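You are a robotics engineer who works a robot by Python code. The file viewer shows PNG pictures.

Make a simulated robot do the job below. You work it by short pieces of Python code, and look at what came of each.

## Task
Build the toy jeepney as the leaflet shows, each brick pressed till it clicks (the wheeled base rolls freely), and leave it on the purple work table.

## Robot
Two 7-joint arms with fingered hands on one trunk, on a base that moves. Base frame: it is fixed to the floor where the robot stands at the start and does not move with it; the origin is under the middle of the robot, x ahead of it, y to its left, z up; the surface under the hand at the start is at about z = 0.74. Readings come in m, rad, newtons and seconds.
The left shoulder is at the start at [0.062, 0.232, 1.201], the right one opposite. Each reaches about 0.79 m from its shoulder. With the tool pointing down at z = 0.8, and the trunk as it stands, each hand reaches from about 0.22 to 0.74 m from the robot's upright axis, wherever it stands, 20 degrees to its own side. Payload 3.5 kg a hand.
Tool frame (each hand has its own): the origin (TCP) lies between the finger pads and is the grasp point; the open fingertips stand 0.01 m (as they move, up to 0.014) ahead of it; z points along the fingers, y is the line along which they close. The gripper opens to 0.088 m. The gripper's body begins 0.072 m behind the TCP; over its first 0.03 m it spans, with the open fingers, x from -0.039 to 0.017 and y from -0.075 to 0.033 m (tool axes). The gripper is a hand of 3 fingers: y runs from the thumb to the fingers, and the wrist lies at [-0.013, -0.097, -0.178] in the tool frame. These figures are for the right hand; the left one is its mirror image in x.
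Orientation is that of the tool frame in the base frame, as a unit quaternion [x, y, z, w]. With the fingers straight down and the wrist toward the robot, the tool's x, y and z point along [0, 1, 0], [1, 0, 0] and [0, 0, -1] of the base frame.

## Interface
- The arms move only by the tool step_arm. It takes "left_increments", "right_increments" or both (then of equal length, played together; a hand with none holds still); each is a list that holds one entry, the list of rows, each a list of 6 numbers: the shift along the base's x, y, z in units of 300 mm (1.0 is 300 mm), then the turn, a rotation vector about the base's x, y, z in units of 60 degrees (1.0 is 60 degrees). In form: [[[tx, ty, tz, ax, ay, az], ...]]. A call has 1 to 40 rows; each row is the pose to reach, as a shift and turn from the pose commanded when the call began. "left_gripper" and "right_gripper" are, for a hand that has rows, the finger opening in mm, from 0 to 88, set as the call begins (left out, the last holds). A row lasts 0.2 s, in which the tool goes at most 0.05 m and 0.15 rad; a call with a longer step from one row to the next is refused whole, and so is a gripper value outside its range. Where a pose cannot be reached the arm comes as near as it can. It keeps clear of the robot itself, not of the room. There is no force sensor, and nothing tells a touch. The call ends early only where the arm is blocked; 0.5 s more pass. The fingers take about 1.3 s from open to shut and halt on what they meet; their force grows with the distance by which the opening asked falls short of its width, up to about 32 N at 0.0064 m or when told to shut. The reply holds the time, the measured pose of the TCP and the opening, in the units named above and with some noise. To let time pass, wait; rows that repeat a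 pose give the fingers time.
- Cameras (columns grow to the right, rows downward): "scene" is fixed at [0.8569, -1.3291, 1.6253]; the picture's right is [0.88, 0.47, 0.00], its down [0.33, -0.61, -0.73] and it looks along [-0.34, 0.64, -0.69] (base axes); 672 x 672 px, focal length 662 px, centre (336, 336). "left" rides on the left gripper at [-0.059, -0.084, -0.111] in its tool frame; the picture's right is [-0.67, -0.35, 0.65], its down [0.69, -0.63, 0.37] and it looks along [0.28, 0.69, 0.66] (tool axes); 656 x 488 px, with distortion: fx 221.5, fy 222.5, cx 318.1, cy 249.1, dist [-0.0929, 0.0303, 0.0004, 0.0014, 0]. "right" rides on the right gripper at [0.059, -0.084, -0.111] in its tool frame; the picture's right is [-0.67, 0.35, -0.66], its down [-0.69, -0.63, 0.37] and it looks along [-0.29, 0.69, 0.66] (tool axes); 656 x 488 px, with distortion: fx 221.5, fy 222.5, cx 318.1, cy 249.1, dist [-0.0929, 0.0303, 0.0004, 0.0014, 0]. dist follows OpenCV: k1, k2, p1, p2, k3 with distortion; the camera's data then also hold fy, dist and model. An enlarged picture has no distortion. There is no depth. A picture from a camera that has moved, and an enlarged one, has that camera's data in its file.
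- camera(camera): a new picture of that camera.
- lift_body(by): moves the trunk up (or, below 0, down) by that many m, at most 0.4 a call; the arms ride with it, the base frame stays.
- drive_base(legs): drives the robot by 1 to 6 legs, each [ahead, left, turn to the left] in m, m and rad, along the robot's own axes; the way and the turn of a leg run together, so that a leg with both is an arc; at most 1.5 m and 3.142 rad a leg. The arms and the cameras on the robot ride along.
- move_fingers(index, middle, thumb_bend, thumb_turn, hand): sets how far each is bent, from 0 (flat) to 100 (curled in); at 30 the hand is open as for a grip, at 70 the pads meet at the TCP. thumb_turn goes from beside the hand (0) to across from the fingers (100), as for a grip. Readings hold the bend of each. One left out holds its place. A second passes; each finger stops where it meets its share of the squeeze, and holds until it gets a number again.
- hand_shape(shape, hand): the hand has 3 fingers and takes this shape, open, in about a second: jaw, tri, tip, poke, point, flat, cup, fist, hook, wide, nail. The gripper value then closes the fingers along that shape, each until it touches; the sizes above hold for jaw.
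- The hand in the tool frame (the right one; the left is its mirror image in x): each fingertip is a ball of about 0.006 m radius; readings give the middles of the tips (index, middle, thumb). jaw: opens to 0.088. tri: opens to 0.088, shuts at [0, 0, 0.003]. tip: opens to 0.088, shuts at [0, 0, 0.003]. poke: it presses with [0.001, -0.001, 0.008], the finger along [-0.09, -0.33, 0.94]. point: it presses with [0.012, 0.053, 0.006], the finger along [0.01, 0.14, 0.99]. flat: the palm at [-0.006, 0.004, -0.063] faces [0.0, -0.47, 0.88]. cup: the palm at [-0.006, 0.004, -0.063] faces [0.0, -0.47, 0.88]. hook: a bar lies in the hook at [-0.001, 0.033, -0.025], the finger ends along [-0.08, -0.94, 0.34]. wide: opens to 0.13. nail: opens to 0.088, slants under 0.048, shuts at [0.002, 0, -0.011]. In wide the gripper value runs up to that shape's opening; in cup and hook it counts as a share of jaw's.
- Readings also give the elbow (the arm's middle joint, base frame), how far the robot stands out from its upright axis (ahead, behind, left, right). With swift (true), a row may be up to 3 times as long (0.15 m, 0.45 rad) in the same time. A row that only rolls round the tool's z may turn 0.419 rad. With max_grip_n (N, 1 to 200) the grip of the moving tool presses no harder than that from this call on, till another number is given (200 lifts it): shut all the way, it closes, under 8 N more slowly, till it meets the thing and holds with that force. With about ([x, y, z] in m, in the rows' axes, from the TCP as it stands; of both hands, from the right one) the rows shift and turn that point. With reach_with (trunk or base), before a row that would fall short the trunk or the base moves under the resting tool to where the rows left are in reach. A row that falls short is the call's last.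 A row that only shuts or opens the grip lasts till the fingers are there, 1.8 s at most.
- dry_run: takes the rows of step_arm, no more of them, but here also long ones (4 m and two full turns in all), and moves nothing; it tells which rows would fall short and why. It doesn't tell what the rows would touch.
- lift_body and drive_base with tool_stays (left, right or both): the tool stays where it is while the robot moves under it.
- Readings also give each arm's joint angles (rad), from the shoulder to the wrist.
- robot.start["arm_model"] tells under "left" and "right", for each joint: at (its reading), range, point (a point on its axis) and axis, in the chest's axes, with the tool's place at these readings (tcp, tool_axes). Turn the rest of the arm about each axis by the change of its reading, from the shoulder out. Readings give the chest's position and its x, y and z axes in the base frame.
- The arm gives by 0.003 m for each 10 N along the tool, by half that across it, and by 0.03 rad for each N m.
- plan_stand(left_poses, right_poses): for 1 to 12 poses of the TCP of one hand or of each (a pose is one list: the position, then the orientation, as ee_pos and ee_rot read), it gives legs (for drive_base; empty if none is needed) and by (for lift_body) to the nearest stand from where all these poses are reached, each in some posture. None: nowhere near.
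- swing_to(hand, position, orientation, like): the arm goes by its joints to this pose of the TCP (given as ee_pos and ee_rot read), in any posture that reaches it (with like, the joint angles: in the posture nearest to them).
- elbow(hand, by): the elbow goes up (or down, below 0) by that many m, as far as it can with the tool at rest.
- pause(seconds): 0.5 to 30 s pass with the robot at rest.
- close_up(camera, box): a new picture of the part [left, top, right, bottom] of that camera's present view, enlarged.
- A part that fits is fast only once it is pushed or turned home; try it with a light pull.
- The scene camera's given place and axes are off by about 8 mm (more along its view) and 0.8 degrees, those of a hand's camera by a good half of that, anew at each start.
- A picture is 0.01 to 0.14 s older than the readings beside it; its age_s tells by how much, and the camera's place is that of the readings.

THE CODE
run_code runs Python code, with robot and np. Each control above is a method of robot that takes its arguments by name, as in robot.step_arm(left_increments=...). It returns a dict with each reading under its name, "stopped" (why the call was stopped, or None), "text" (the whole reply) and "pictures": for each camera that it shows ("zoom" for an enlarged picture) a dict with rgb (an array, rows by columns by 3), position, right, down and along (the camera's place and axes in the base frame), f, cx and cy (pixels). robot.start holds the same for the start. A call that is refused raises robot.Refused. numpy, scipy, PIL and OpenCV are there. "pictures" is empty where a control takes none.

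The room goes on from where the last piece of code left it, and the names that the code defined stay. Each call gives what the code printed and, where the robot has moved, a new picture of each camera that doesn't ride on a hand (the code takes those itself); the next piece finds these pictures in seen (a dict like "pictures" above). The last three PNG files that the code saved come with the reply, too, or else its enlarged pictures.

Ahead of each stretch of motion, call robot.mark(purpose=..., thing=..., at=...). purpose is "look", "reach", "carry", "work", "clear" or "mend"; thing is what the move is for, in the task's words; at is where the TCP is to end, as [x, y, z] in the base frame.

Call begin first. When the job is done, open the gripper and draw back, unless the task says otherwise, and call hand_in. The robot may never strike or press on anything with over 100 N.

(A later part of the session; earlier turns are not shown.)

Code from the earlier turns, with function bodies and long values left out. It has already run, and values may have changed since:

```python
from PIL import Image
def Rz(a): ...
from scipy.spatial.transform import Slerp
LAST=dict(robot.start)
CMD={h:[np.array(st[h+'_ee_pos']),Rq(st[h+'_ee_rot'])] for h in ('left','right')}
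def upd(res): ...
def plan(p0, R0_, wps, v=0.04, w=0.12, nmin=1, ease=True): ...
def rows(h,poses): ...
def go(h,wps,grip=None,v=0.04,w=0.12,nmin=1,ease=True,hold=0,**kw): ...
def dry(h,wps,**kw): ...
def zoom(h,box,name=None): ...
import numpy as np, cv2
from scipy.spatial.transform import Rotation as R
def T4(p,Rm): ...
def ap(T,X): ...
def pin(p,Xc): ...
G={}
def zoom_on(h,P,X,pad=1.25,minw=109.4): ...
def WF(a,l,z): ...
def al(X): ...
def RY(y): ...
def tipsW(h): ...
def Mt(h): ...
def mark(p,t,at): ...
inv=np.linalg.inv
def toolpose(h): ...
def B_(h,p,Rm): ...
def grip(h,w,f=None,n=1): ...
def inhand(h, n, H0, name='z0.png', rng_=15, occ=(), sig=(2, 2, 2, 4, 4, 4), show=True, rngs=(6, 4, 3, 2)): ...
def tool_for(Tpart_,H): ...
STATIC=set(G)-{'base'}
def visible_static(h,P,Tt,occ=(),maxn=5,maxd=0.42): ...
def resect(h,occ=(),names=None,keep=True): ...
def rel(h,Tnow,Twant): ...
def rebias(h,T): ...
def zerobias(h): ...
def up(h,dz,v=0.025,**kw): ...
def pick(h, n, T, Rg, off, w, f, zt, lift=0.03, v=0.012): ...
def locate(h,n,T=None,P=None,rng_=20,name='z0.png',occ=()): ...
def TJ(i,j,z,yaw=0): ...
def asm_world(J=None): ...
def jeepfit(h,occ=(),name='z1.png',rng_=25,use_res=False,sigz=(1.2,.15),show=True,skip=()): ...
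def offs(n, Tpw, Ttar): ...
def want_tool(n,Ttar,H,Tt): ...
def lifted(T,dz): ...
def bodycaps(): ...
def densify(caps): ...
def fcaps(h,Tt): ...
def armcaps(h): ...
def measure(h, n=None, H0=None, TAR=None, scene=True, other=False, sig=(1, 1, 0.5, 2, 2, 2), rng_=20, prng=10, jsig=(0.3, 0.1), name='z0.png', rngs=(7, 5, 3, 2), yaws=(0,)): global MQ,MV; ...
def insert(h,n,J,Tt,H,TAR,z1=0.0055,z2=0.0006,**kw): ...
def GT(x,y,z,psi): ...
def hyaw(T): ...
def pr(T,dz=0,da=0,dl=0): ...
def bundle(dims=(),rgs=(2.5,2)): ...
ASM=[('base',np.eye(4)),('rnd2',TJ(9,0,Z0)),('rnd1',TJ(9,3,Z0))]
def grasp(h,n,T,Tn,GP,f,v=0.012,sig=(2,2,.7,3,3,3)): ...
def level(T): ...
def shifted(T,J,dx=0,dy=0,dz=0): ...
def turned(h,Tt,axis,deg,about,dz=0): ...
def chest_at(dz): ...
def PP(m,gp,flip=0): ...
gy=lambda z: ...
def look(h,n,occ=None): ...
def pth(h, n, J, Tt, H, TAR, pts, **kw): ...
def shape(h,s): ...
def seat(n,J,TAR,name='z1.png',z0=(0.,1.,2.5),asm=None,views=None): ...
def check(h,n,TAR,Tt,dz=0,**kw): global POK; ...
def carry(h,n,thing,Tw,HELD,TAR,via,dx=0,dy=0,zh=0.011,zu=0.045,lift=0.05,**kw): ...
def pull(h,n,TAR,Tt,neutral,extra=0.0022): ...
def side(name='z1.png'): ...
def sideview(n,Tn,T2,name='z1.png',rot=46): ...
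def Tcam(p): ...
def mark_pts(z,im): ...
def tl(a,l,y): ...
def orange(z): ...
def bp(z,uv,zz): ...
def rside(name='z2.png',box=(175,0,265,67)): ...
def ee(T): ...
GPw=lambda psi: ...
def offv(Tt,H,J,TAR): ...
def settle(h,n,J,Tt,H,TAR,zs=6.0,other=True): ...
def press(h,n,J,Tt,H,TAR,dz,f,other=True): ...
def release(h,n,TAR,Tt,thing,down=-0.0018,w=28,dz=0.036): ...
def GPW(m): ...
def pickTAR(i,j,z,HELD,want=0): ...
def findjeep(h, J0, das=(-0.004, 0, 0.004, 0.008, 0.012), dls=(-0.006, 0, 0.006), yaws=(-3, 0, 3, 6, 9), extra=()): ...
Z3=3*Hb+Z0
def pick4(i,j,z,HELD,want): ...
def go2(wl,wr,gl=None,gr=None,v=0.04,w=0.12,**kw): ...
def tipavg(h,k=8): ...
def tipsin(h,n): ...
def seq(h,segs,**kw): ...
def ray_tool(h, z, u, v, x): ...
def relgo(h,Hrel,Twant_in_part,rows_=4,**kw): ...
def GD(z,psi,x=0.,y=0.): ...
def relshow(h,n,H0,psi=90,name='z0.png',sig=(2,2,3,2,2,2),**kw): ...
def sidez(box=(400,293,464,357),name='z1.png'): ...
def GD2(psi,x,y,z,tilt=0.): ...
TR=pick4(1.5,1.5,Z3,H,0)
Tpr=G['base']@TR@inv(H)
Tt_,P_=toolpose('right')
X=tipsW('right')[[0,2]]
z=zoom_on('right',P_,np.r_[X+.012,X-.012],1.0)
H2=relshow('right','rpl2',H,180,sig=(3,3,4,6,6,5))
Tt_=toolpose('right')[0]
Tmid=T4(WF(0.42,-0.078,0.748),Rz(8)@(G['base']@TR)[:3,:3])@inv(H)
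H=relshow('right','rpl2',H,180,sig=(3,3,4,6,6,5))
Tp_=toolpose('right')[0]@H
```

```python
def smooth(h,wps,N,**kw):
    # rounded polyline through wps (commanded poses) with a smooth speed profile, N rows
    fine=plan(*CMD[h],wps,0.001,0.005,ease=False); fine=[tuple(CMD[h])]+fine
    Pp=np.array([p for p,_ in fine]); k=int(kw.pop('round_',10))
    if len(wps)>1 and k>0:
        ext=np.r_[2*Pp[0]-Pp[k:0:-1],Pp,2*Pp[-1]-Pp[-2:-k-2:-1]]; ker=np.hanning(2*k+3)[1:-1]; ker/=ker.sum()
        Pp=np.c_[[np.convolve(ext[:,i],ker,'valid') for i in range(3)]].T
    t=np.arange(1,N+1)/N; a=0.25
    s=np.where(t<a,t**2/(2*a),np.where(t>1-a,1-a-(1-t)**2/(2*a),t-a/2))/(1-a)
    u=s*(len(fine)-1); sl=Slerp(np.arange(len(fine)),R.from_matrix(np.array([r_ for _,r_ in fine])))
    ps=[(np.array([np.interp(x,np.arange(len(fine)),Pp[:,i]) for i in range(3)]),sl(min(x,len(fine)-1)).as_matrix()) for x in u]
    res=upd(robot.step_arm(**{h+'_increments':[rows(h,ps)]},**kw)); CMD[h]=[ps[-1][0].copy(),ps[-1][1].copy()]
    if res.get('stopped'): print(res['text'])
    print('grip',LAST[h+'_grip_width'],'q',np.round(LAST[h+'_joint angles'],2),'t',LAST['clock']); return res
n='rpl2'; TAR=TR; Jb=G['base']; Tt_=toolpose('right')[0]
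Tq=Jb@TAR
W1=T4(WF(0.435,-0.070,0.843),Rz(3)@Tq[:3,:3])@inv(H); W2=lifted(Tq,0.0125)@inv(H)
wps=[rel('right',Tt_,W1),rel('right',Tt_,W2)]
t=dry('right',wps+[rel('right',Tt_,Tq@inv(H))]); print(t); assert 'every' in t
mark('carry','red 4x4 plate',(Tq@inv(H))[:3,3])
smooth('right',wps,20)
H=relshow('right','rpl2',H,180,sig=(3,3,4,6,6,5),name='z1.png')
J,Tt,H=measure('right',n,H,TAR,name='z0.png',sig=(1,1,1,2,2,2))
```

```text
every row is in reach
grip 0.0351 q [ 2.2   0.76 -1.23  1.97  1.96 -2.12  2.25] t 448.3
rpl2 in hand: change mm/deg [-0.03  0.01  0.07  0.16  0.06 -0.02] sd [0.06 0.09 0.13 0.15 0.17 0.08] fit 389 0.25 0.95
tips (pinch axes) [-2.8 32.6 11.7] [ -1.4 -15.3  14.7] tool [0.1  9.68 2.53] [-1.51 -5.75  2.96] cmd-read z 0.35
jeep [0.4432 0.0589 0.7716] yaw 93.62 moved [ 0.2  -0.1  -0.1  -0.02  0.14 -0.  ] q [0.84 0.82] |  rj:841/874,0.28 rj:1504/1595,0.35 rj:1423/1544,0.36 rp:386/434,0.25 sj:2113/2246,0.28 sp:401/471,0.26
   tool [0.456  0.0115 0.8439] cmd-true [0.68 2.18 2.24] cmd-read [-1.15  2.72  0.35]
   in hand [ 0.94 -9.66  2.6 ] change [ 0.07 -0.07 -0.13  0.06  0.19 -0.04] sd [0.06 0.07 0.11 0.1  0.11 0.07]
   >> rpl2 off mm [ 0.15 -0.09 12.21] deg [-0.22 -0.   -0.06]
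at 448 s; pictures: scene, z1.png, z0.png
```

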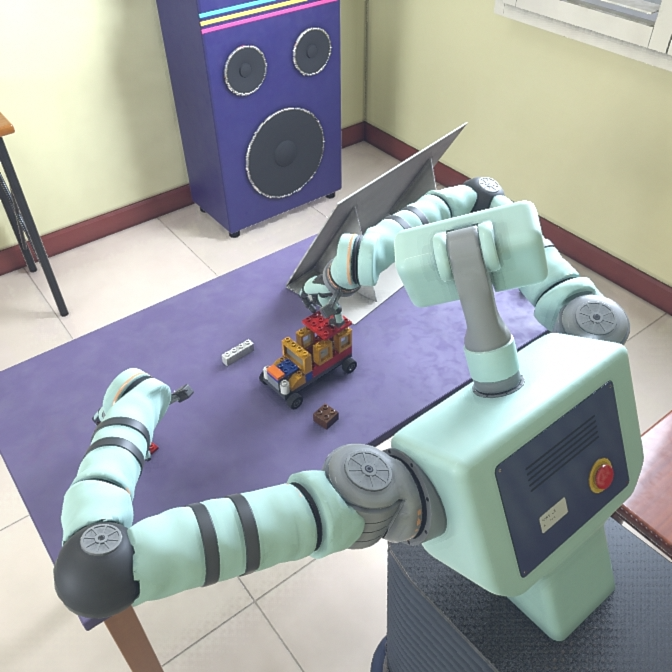

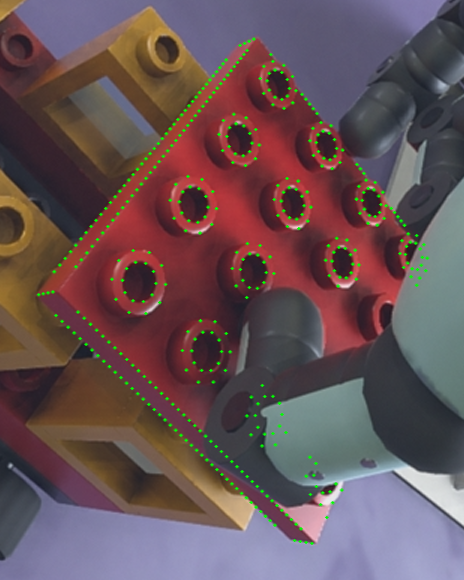

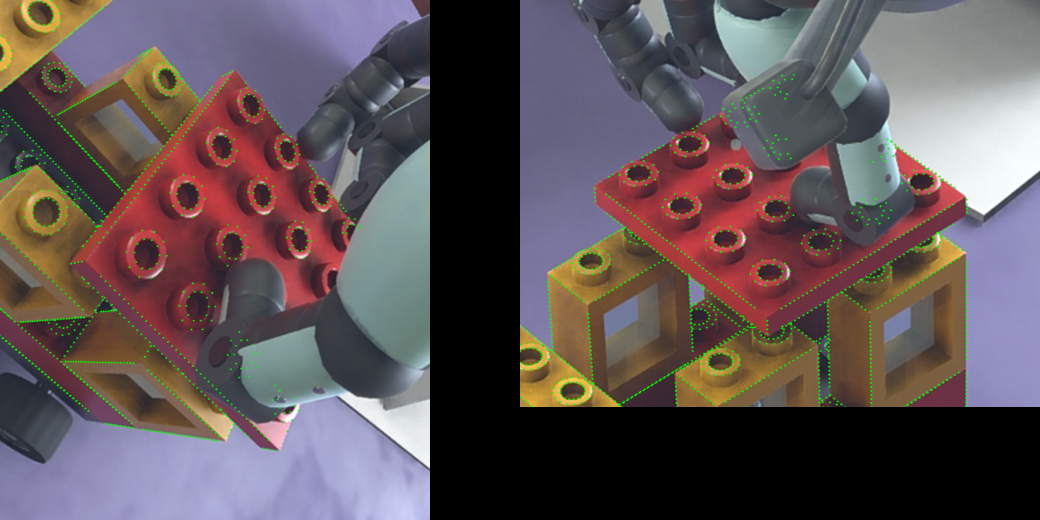

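```python
J,Tt,H=settle('right',n,J,Tt,H,TAR,zs=6.0,other=False)
```

```text
grip 0.0351 q [ 2.19  0.75 -1.24  1.98  1.94 -2.11  2.25]
jeep [0.4431 0.0589 0.7716] yaw 93.62 moved [-0.07  0.06 -0.12 -0.03  0.1  -0.01] q [0.86 0.84] |  rj:786/822,0.25 rj:1460/1548,0.34 rj:1431/1534,0.35 rp:370/417,0.24 sj:1989/2121,0.27 sp:409/483,0.27
   tool [0.4559 0.0127 0.8373] cmd-true [0.88 0.85 2.67] cmd-read [-0.01 -0.17  1.74]
   in hand [ 0.93 -9.68  2.56] change [-0.   -0.02 -0.04  0.02 -0.05  0.01] sd [0.06 0.07 0.12 0.1  0.11 0.07]
   >> rpl2 off mm [ 0.02 -1.27  5.61] deg [-0.19  0.01 -0.06]
grip 0.0351 q [ 2.19  0.75 -1.24  1.98  1.95 -2.11  2.25]
jeep [0.4432 0.0589 0.7715] yaw 93.56 moved [ 0.03 -0.01 -0.15 -0.    0.02 -0.05] q [0.87 0.83] |  rj:792/826,0.24 rj:1458/1543,0.34 rj:1422/1530,0.34 rp:377/428,0.26 sj:1983/2115,0.25 sp:385/458,0.23
   tool [0.456  0.0113 0.8349] cmd-true [0.96 0.99 1.2 ] cmd-read [0.57 0.74 0.63]
   in hand [ 0.83 -9.62  2.51] change [-0.1   0.05 -0.05 -0.16  0.08  0.16] sd [0.06 0.07 0.11 0.1  0.11 0.07]
   >> rpl2 off mm [-0.06  0.19  3.46] deg [ 0.14 -0.32 -0.11]
at 451 s; pictures: scene, z0.png, z1.png
```

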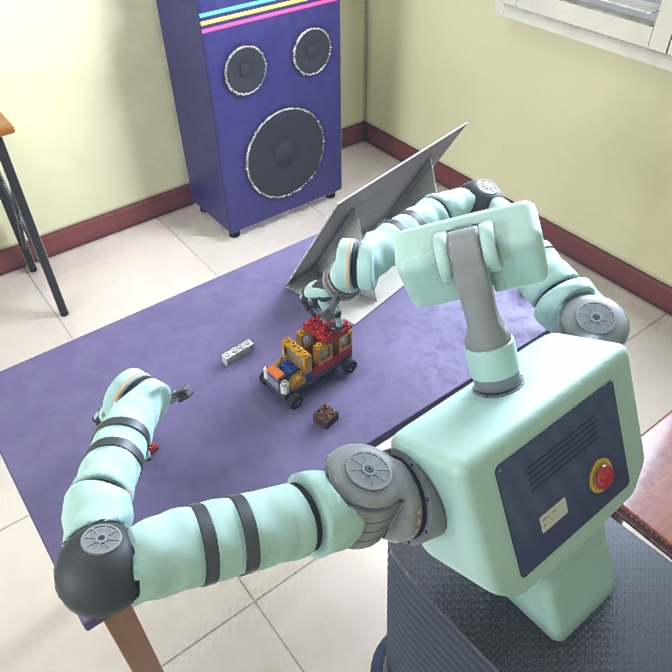

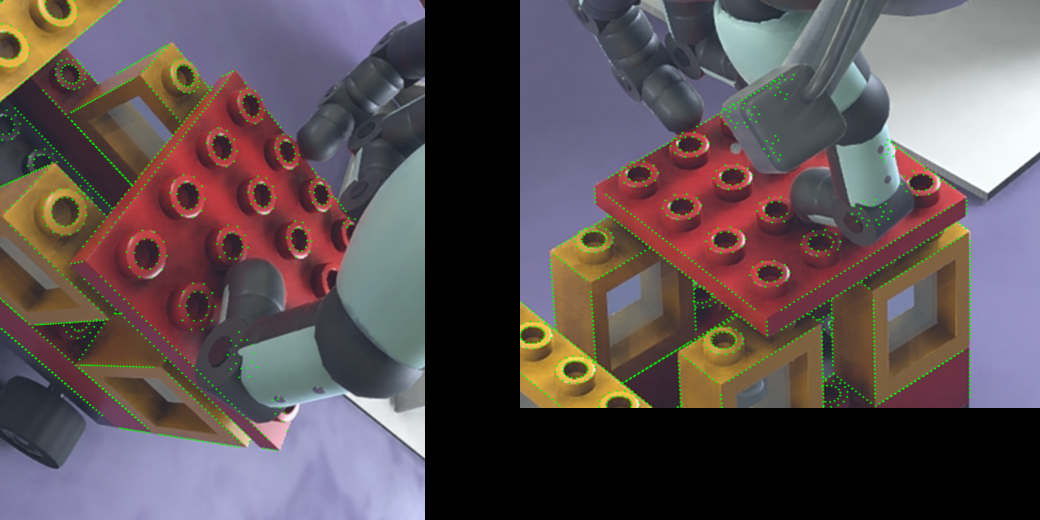

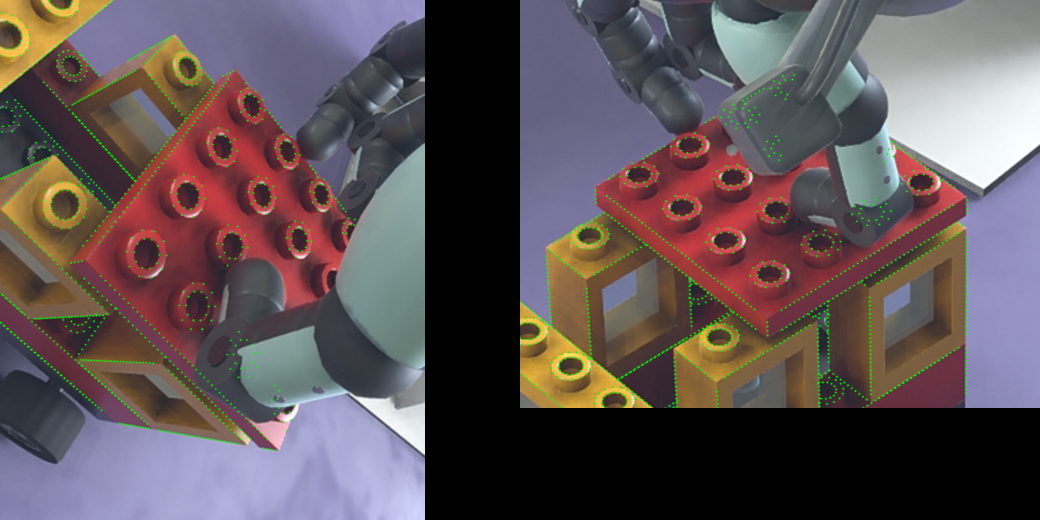

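```python
mark('work','red 4x4 plate',Tt[:3,3]-[0,0,0.0035])
up('right',-0.006,v=0.0017,ease=False)
print(LAST['right_fingertips'])
J,Tt,H=check('right',n,TAR,Tt,dz=0.002,other=False,jsig=(1.5,2))
```

```text
right at [ 0.4027 -0.5683  0.8324] err mm [ 1.8 -0.5  2.3] deg [ 0.07 -0.27  0.11] grip 0.0362
[[0.0009, 0.0233, -0.0114], [-0.0079, -0.002, -0.0472], [0.0007, -0.0256, -0.012]]
jeep [0.4431 0.0602 0.7714] yaw 93.5 moved [-0.11  1.34 -0.3  -0.08  0.04 -0.06] q [0.87 0.83] |  rj:764/797,0.22 rj:1437/1513,0.32 rj:1441/1539,0.33 rp:368/421,0.27 sj:1977/2106,0.23 sp:370/460,0.24
   tool [0.4553 0.0127 0.8327] cmd-true [ 1.57 -0.35 -2.59] cmd-read [ 1.88  0.21 -2.27]
   in hand [ 0.71 -9.17  1.43] change [ 1.22 -0.46 -1.01  0.88 -0.64  0.08] sd [0.06 0.08 0.12 0.11 0.11 0.07]
   SEAT rpl2 z 2.52 xy [0.02 0.08] tilt [ 0.44 -0.83 -0.01] corners [1.81 2.31 2.74 3.24] fit 682 740 0.26
at 452 s; pictures: scene, z0.png, z1.png
```

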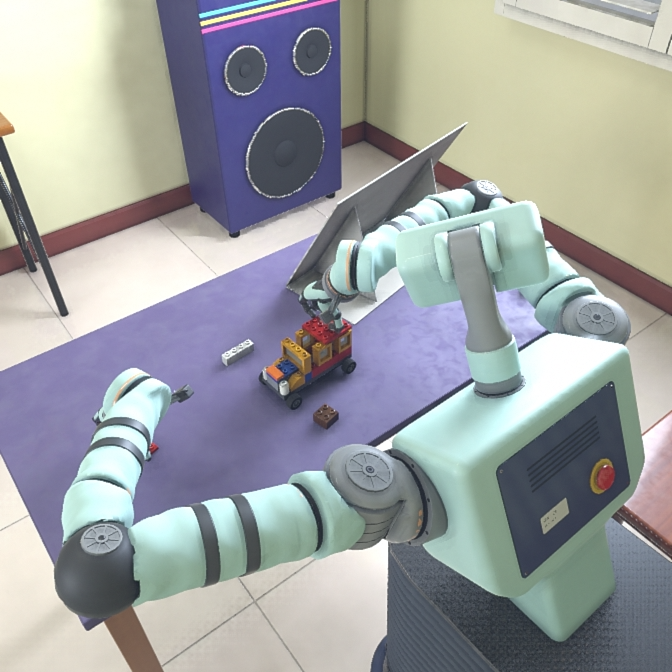

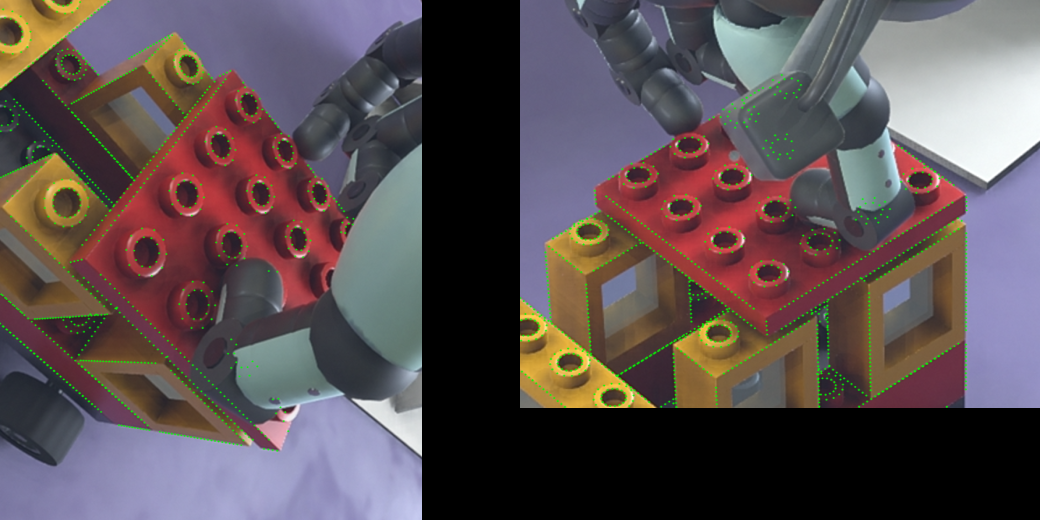

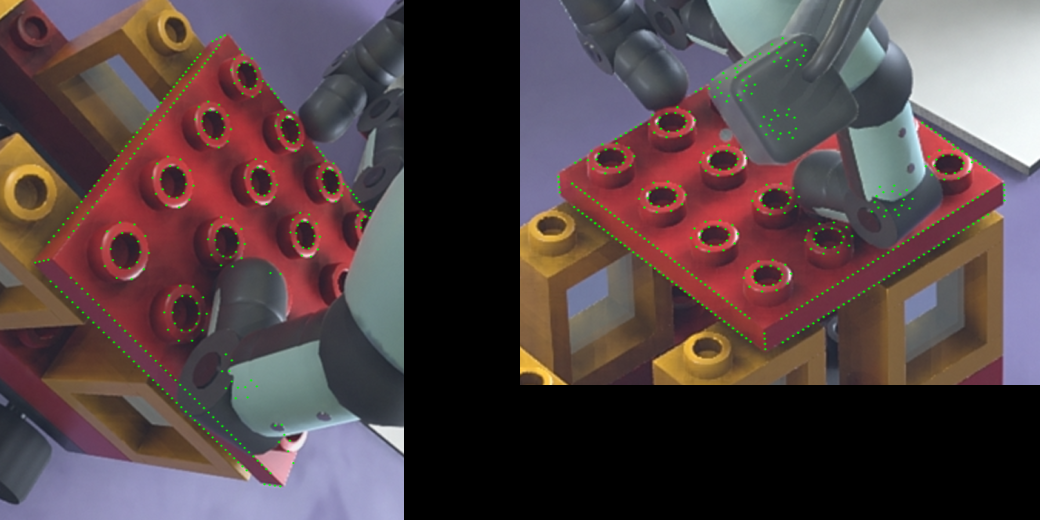

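```python
def tiltpress(h,Tt,deg,dz,k=4,axis=0,**kw):
    ax=Tt[:3,axis].copy(); ax[2]=0; ax/=np.linalg.norm(ax)
    Rm=R.from_rotvec(ax*np.radians(deg)).as_matrix()
    # print the rise of the index tip per this turn
    yv=Tt[:3,1]*0.025; print('index rise mm',((Rm@yv-yv)[2]*1e3).round(2))
    return seq(h,[((CMD[h][0]+[0,0,dz],Rm@CMD[h][1]),k)],**kw)
Rtest=R.from_rotvec(Tt[:3,0]*np.radians(1)).as_matrix(); s=np.sign((Rtest@Tt[:3,1])[2]-Tt[2,1]); print(s)
tiltpress('right',Tt,s*1.5,-0.006)
J,Tt,H=check('right',n,TAR,Tt,dz=0.0005,other=False,jsig=(1.5,2))
```

```text
-1.0
index rise mm 0.65
grip 0.0367 [[0.0005, 0.0238, -0.0112], [-0.0079, -0.002, -0.0472], [0.0, -0.0244, -0.012]] q [ 2.18  0.74 -1.26  1.99  1.91 -2.1   2.27] t 453.1
jeep [0.4431 0.0597 0.7713] yaw 93.56 moved [ 0.06 -0.58 -0.39 -0.02  0.01  0.06] q [0.87 0.79] |  rj:802/830,0.23 rj:1451/1537,0.31 rj:1405/1511,0.34 rp:352/418,0.25 sj:1957/2088,0.25 sp:406/476,0.26
   tool [0.455  0.0122 0.8298] cmd-true [ 1.91  0.15 -5.71] cmd-read [ 1.88 -0.55 -6.57]
   in hand [ 0.56 -8.94  1.02] change [-1.03 -0.96  0.96  0.02 -0.12 -0.01] sd [0.06 0.08 0.13 0.11 0.11 0.07]
   SEAT rpl2 z -0.12 xy [0.04 0.06] tilt [ 0.03 -0.02  0.  ] corners [-0.15 -0.12 -0.13 -0.1 ] fit 667 755 0.26
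at 453 s; pictures: scene, z0.png, z1.png
```

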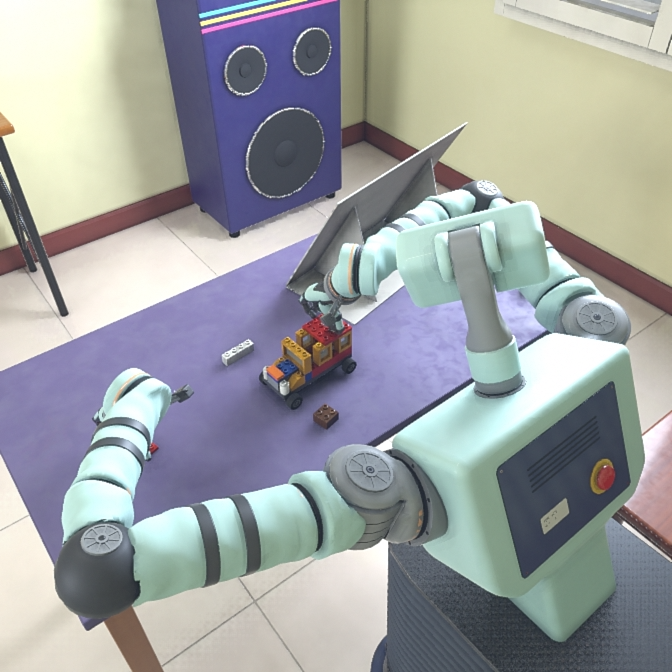

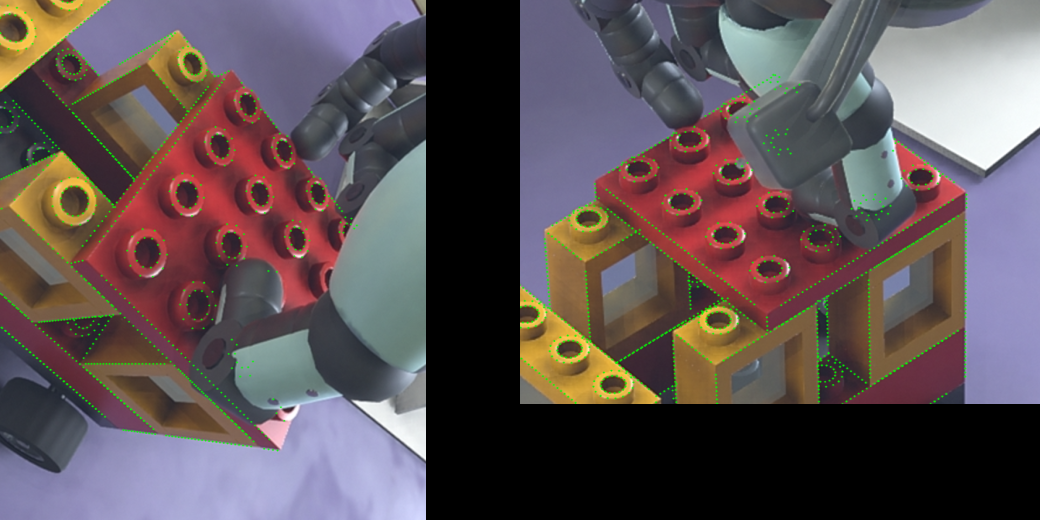

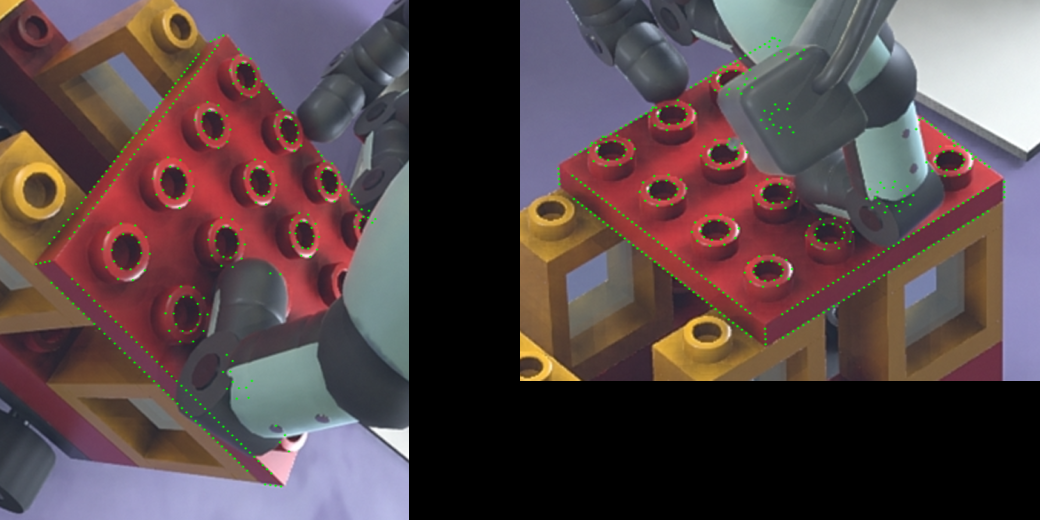

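```python
up('right',0.0092,v=0.004,ease=False)
J,Tt,H=check('right',n,TAR,Tt,other=False,jsig=(2,3)); print(LAST['right_fingertips'])
```

```text
right at [ 0.4022 -0.5672  0.8316] err mm [ 1.3  0.6 -1.7] deg [ 0.02 -0.29  0.18] grip 0.0353
jeep [0.4433 0.059  0.7714] yaw 93.68 moved [ 0.21 -0.67 -0.35 -0.01  0.07  0.12] q [0.86 0.8 ] |  rj:798/821,0.21 rj:1453/1535,0.33 rj:1401/1494,0.33 rp:375/432,0.25 sj:1974/2087,0.24 sp:393/476,0.26
   tool [0.4557 0.0113 0.8307] cmd-true [1.26 1.01 2.58] cmd-read [0.99 1.03 1.73]
   in hand [ 0.9  -9.17  1.81] change [-1.76 -0.42 -0.69  0.1  -0.16 -0.05] sd [0.06 0.08 0.12 0.1  0.11 0.07]
   SEAT rpl2 z -0.08 xy [0.04 0.06] tilt [ 0.06  0.01 -0.02] corners [-0.11 -0.04 -0.12 -0.05] fit 665 767 0.25
[[0.0009, 0.0222, -0.01], [-0.0079, -0.002, -0.0472], [0.0015, -0.024, -0.0119]]
at 454 s; pictures: scene, z0.png, z1.png
```

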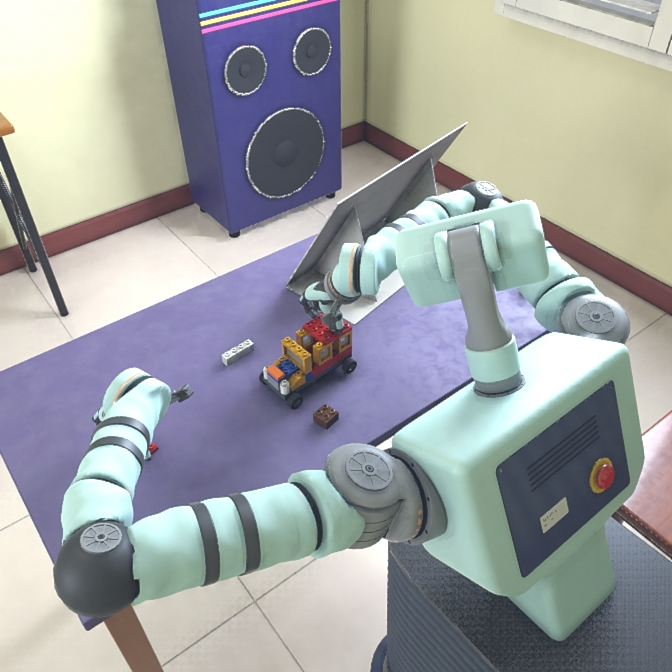

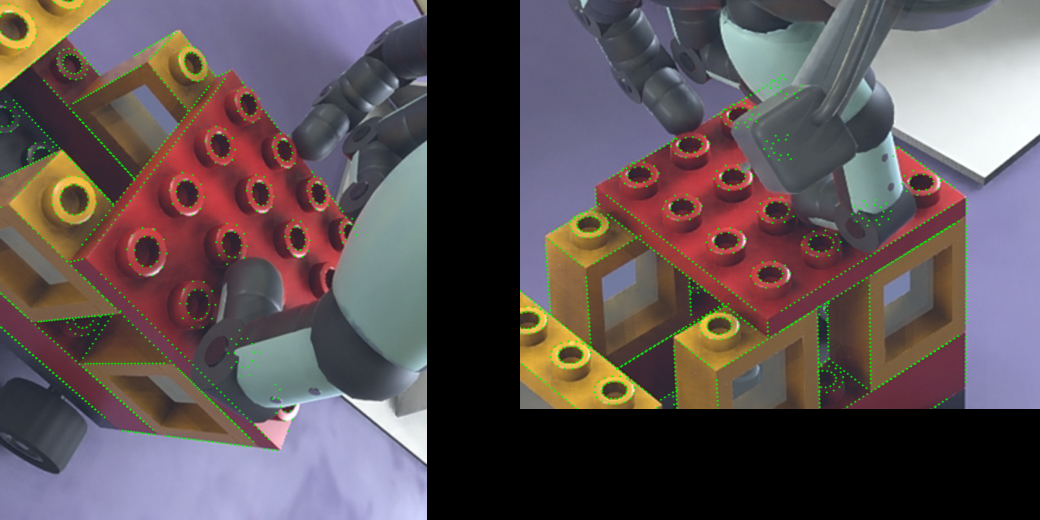

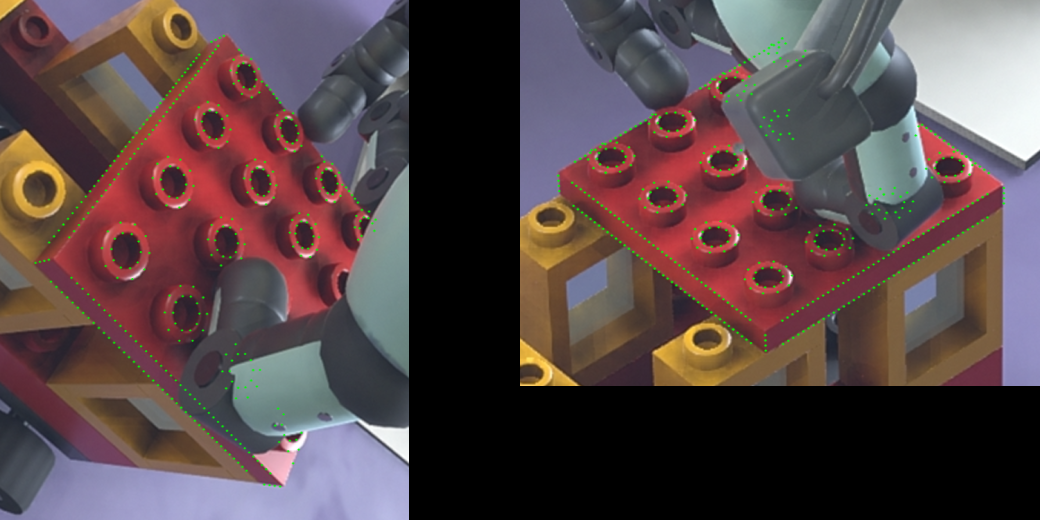

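```python
ASM.append((n,TAR)); mark('clear','red 4x4 plate',Tt[:3,3]+[0,0,0.03])
grip('right',40.5,30)
p0,R0c=CMD['right']
seq('right',[((p0+[0,0,0.006],R0c),2),((p0+[0,0,0.028],R0c),2)])
r=measure('right',None,None,None)
```

```text
grip 0.0422 tips [[0.0006, 0.0261, -0.0113], [-0.0087, -0.003, -0.0404], [0.0014, -0.027, -0.0125]] bend [59.0, 93.0, 38.0, 100.0] t 455.3
grip 0.0416 [[0.0006, 0.0261, -0.0113], [-0.0087, -0.003, -0.0404], [0.001, -0.0272, -0.0116]] q [ 2.23  0.76 -1.23  1.97  1.98 -2.13  2.24] t 456.8
jeep [0.4433 0.0593 0.7715] yaw 93.69 moved [-0.01  0.31 -0.18  0.   -0.02  0.01] q [0.87 1.  ] |  rj:1296/1364,0.23 rj:1829/1938,0.29 rj:1504/1629,0.31 sj:2465/2634,0.25
   tool [0.456  0.0119 0.8596] cmd-true [0.9  0.48 1.74] cmd-read [-0.31  1.01  1.43]
at 457 s; pictures: scene, z0.png
```

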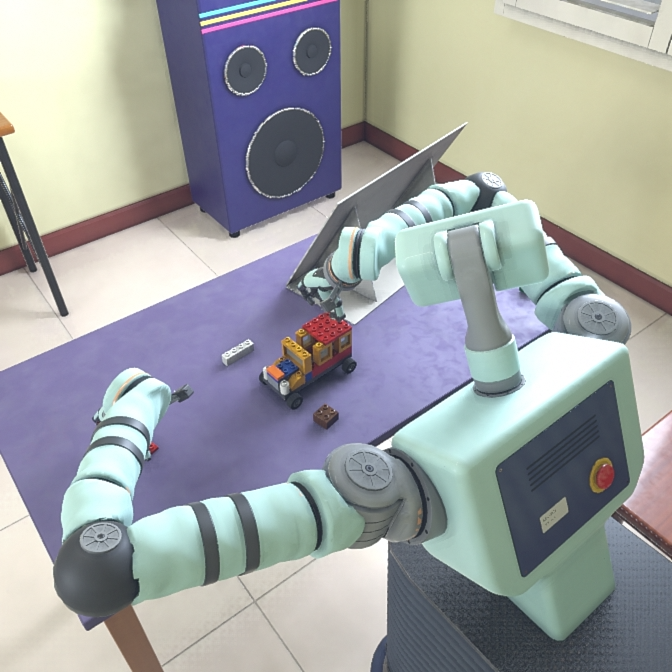

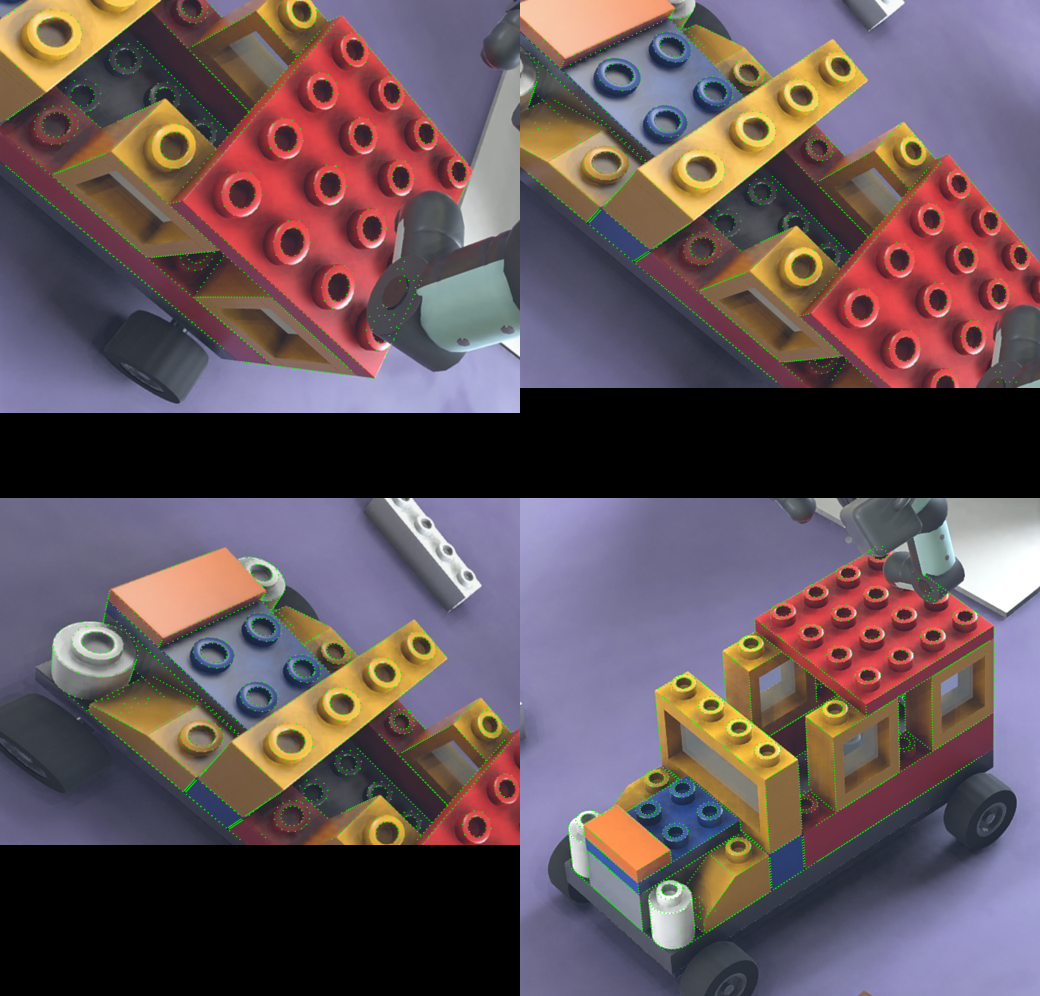

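```python
GPg=GT(0,0,0.0175,90); Twg=G['green']@GPg
wr=[B_('right',WF(0.415,-0.07,0.872),RY(4)),B_('right',WF(0.375,-0.33,0.84),RY(3)),B_('right',*pr(Twg,0.04))]
print(dry('right',wr+[B_('right',*pr(Twg))]))
mark('reach','red 4x4 plate',(G['rpl1']@GD2(180,0,9.8,1.2,-2.4))[:3,3])
shape('left','nail')
Hl=relshow('left','rpl1',inv(toolpose('left')[0])@G['rpl1'],180)
```

```text
every row is in reach
nail 0.0833 [[-0.001, 0.0495, 0.0017], [0.0085, -0.003, -0.0365], [0.0004, -0.0499, 0.0015]] [31.0, 90.0, 33.0, 98.0]
rpl1 in hand: change mm/deg [-0.35  0.98  1.14 -0.13  0.03  0.04] sd [0.07 0.11 0.17 0.16 0.16 0.07] fit 446 0.19 0.96
tips (pinch axes) [ 0.7 48.1 24.2] [ -0.8 -51.3  24.6] tool [-0.35 -1.37 25.97] [-0.13 -0.23 -0.08] cmd-read z 0.29
at 458 s; pictures: scene, z0.png
```

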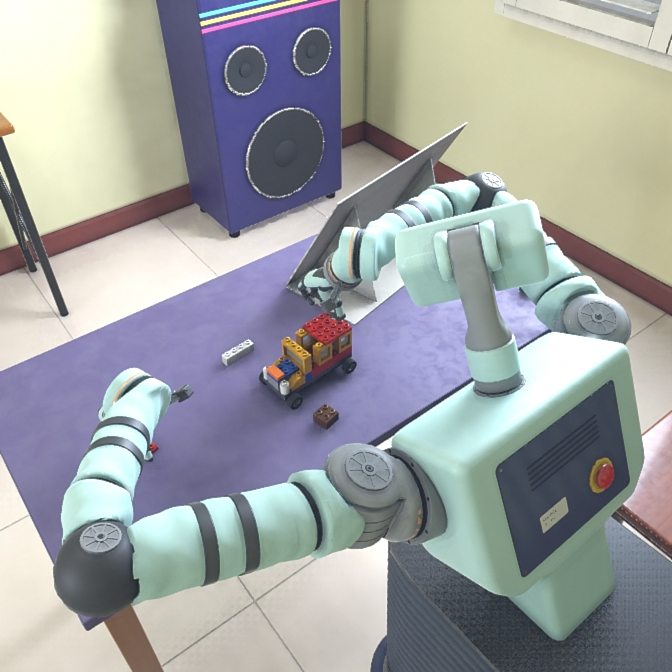

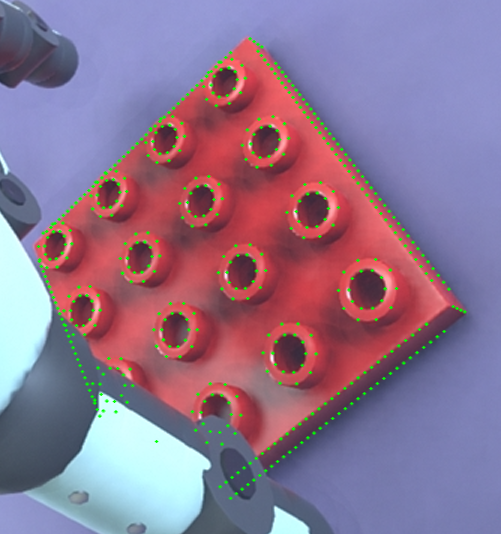

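```python
Twp=GD2(180,-0.5,9.8,11.0,-2.4); Tt_=toolpose('left')[0]
go2([rel('left',Tt_,Tt_@Hl@Twp)],wr,43,None,v=0.04,max_grip_n=30.)
Hl=relshow('left','rpl1',inv(Twp),180)
Tt_,P_=toolpose('left'); X=tipsW('left')[[0,2]]
z=zoom_on('left',P_,np.r_[X+.012,X-.012],1.0); Xc=ap(inv(Mt('left')),np.array(LAST['left_fingertips'])); uv=pin(z,Xc); im=z['rgb'].copy()
for u,c in zip(uv[[0,2]],Xc[[0,2]]): cv2.circle(im,(int(u[0]),int(u[1])),int(z['f']*.006/c[2]),(255,0,0),1)
Image.fromarray(cv2.resize(im,None,fx=1.5,fy=1.5)).save('z2.png')
```

```text
left [0.4987 0.3963 0.7489] err [-0.7 -0.2 -2.4] [ 0.16  0.21 -0.03] grip 0.0425 [[-0.0011, 0.0261, -0.0092], [0.0086, -0.0033, -0.0396], [0.0, -0.0283, -0.0115]] q [ 2.2  1.9 -1.9  2.1  1.5 -1.1  1.4]
right [ 0.3572 -0.47    0.7953] err [-0.3  0.8 -0.7] [ 0.22 -0.12  0.21] grip 0.0416 [[0.0006, 0.0261, -0.0113], [-0.0087, -0.003, -0.0404], [0.001, -0.0272, -0.0116]] q [ 1.6  2.5 -1.4  2.2  2.1 -0.7  0.3]
rpl1 in hand: change mm/deg [ 0.84 -0.07 -0.37  0.22 -0.19  0.15] sd [0.06 0.08 0.14 0.16 0.17 0.07] fit 406 0.2 0.95
tips (pinch axes) [ 1.4 36.3 18.9] [  0.5 -18.   23.2] tool [ 0.34  9.83 10.66] [-2.17  0.2   0.15] cmd-read z 2.44
at 462 s; pictures: scene, z0.png, z2.png
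```

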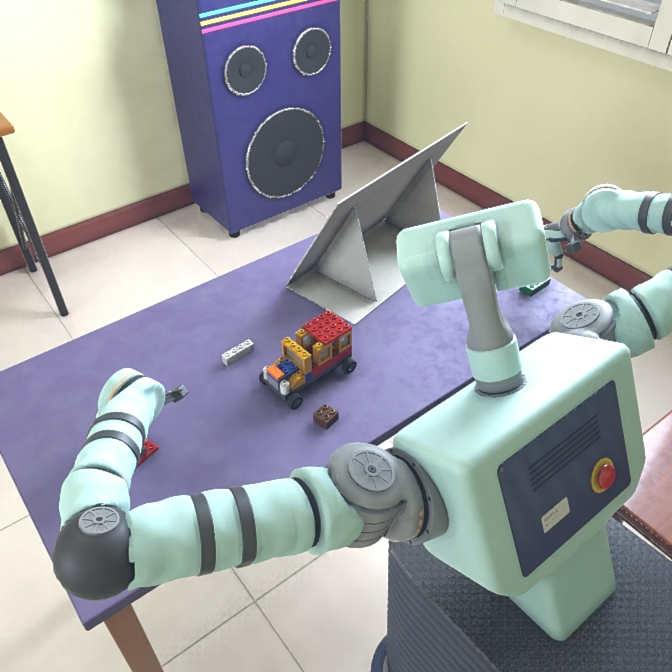

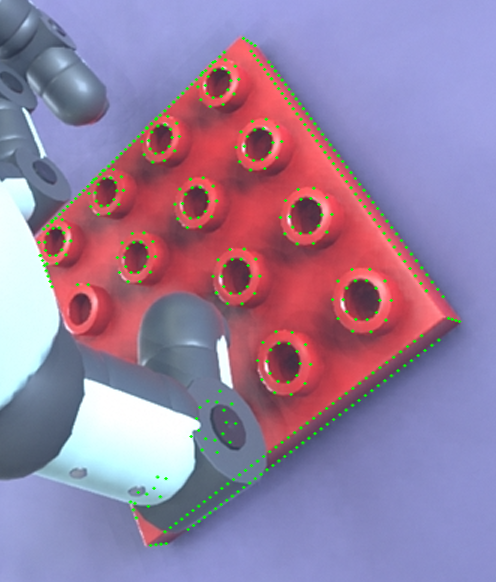

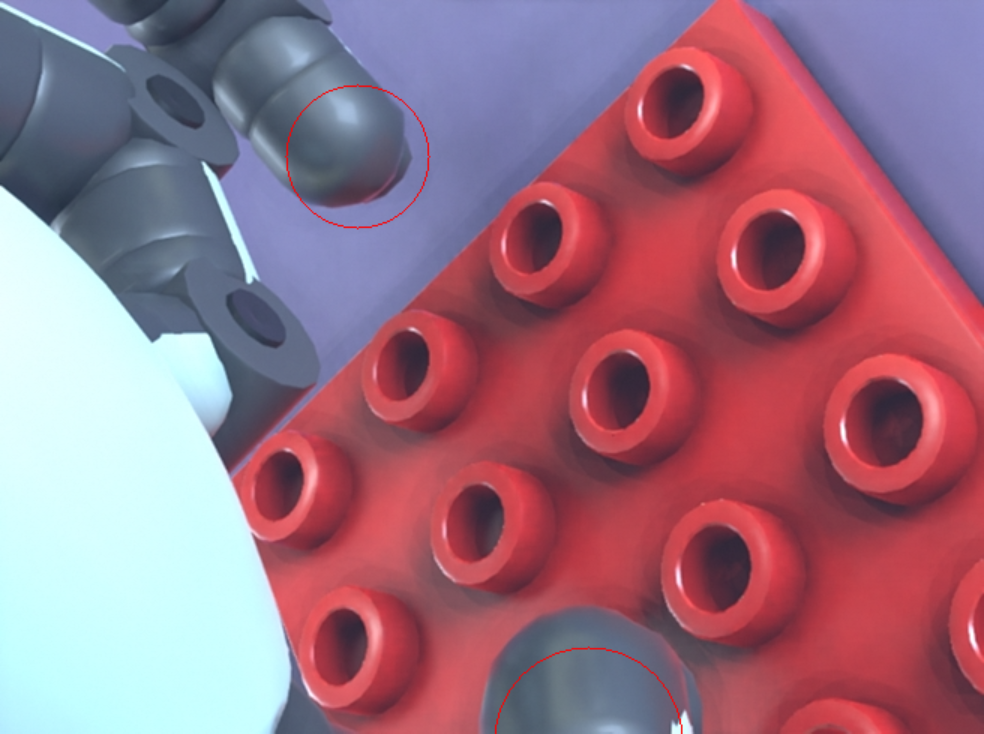

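```python
Twp=GD2(180,-0.5,10.2,1.3,-2.3)
relgo('left',Hl,Twp,4)
Hl=relshow('left','rpl1',inv(Twp),180)
```

```text
grip 0.0425 [[-0.0011, 0.0261, -0.0092], [0.0086, -0.0033, -0.0396], [0.0, -0.0283, -0.0115]] q [ 2.17  1.85 -1.88  2.06  1.46 -1.1   1.43] t 463.0
rpl1 in hand: change mm/deg [ 0.35  0.23  0.63 -0.4   0.12  0.1 ] sd [0.06 0.09 0.15 0.16 0.21 0.08] fit 362 0.23 0.91
tips (pinch axes) [ 0.9 36.5  9.8] [ -0.1 -17.7  14.7] tool [-0.17  9.99  1.87] [-2.7  -0.11  0.1 ] cmd-read z 0.88
at 463 s; pictures: scene, z0.png
```

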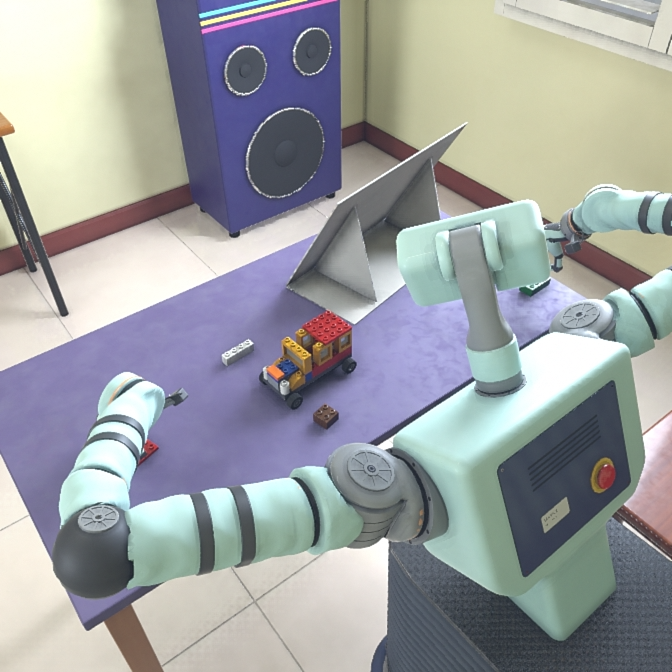

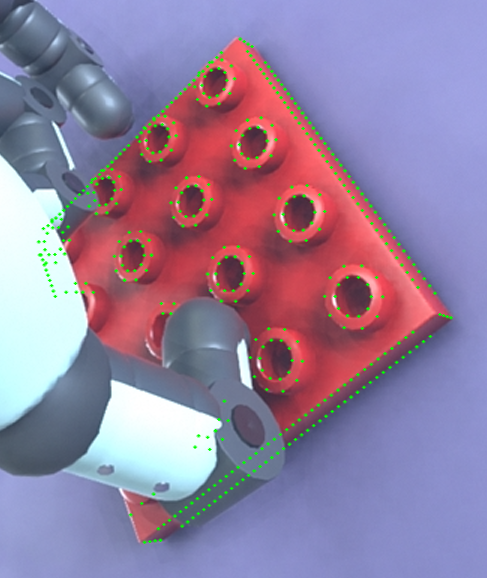

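```python
grip('left',0,5)
Hl=relshow('left','rpl1',Hl,180,sig=(3,3,3,2,2,3))
def tipz(h,name='z2.png'):
    Tt_,P_=toolpose(h); X=tipsW(h)[[0,2]]
    z=zoom_on(h,P_,np.r_[X+.012,X-.012],1.0); Image.fromarray(cv2.resize(z['rgb'],None,fx=1.5,fy=1.5)).save(name)
tipz('left')
```

```text
grip 0.037 tips [[-0.0009, 0.0244, -0.0107], [0.0078, -0.0031, -0.0426], [-0.0018, -0.025, -0.0104]] bend [62.0, 96.0, 41.0, 100.0] t 464.0
rpl1 in hand: change mm/deg [-1.08  0.32 -0.39 -0.22 -0.2  -1.73] sd [0.06 0.09 0.13 0.15 0.19 0.08] fit 370 0.21 0.93
tips (pinch axes) [ 0.7 34.6 10.9] [  0.1 -14.8  13.1] tool [-0.96  9.67  1.47] [-2.92  0.05 -1.63] cmd-read z 1.18
at 464 s; pictures: scene, z0.png, z2.png
```

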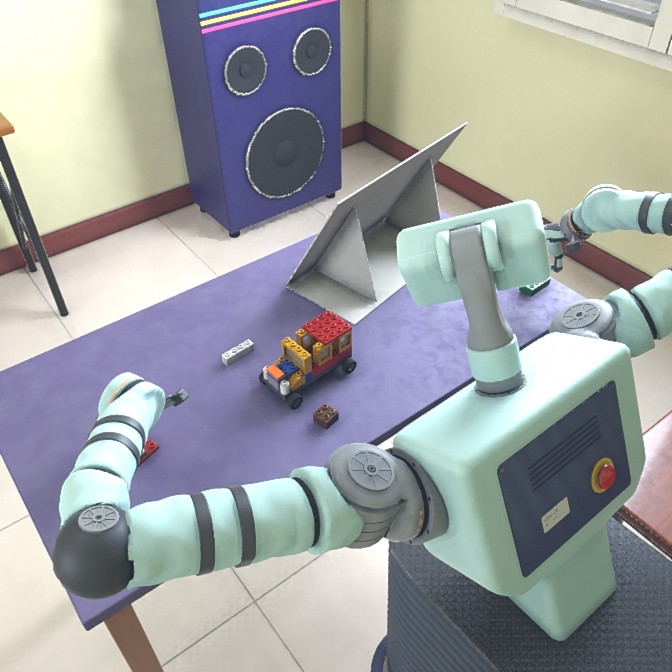

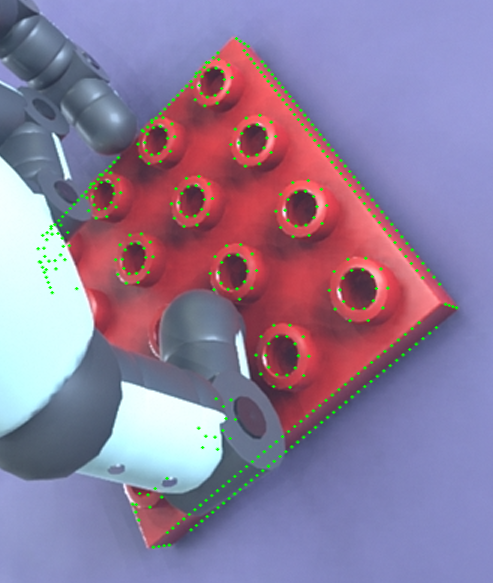

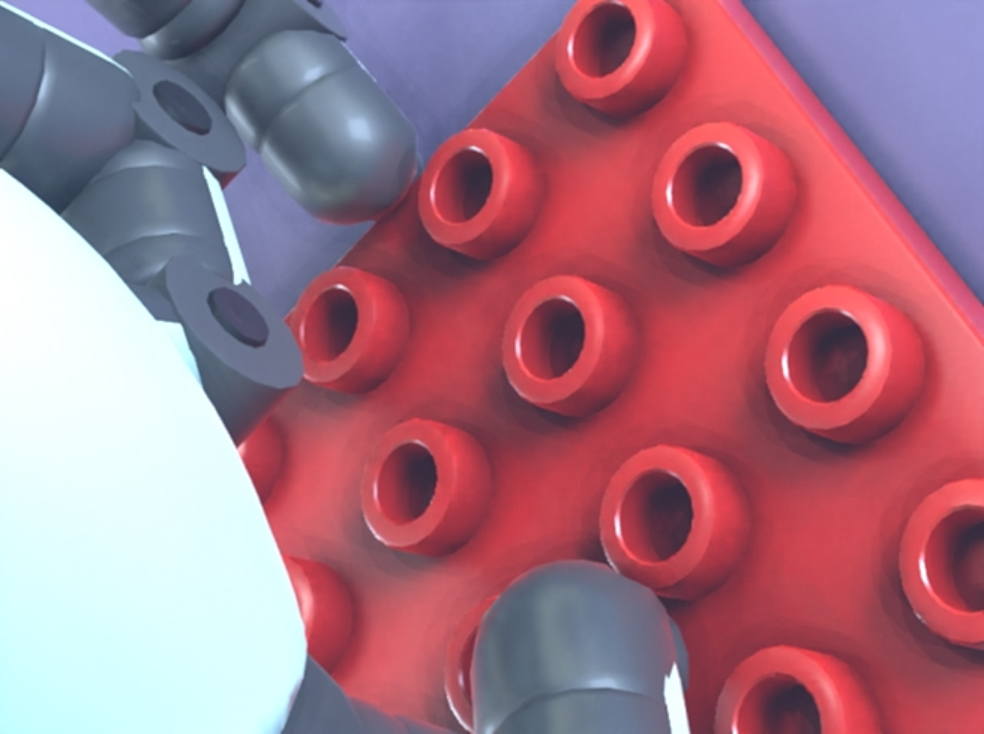

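```python
n='rpl1'; STATIC.discard(n)
TL=pick4(5.5,1.5,Z3,Hl,0); TAR=TL; Tq=G['base']@TAR
mark('carry','red 4x4 plate',(Tq@inv(Hl))[:3,3])
p0,R0c=CMD['left']
seq('left',[((p0+[0,0,0.003],R0c),3),((p0+[0,0,0.009],R0c),3)])
H=relshow('left',n,Hl,180,sig=(3,3,4,6,6,5)); print('plate z',(toolpose('left')[0]@H)[2,3])
```

```text
grip 0.0189 [[-0.001, 0.0126, -0.0097], [0.0085, -0.0034, -0.0401], [-0.0014, -0.0167, -0.0122]] q [ 2.18  1.86 -1.86  2.06  1.49 -1.13  1.42] t 465.7
rpl1 in hand: change mm/deg [-1.15 -1.85  5.43  0.77  0.08 -0.71] sd [0.06 0.08 0.14 0.16 0.19 0.09] fit 309 0.32 0.78
tips (pinch axes) [-0.4 24.7 16.2] [-1.2 -4.5 19.8] tool [-1.9  11.8   6.94] [-2.16 -0.07 -2.34] cmd-read z -1.22
plate z 0.7431785349198494
at 466 s; pictures: scene, z0.png
```

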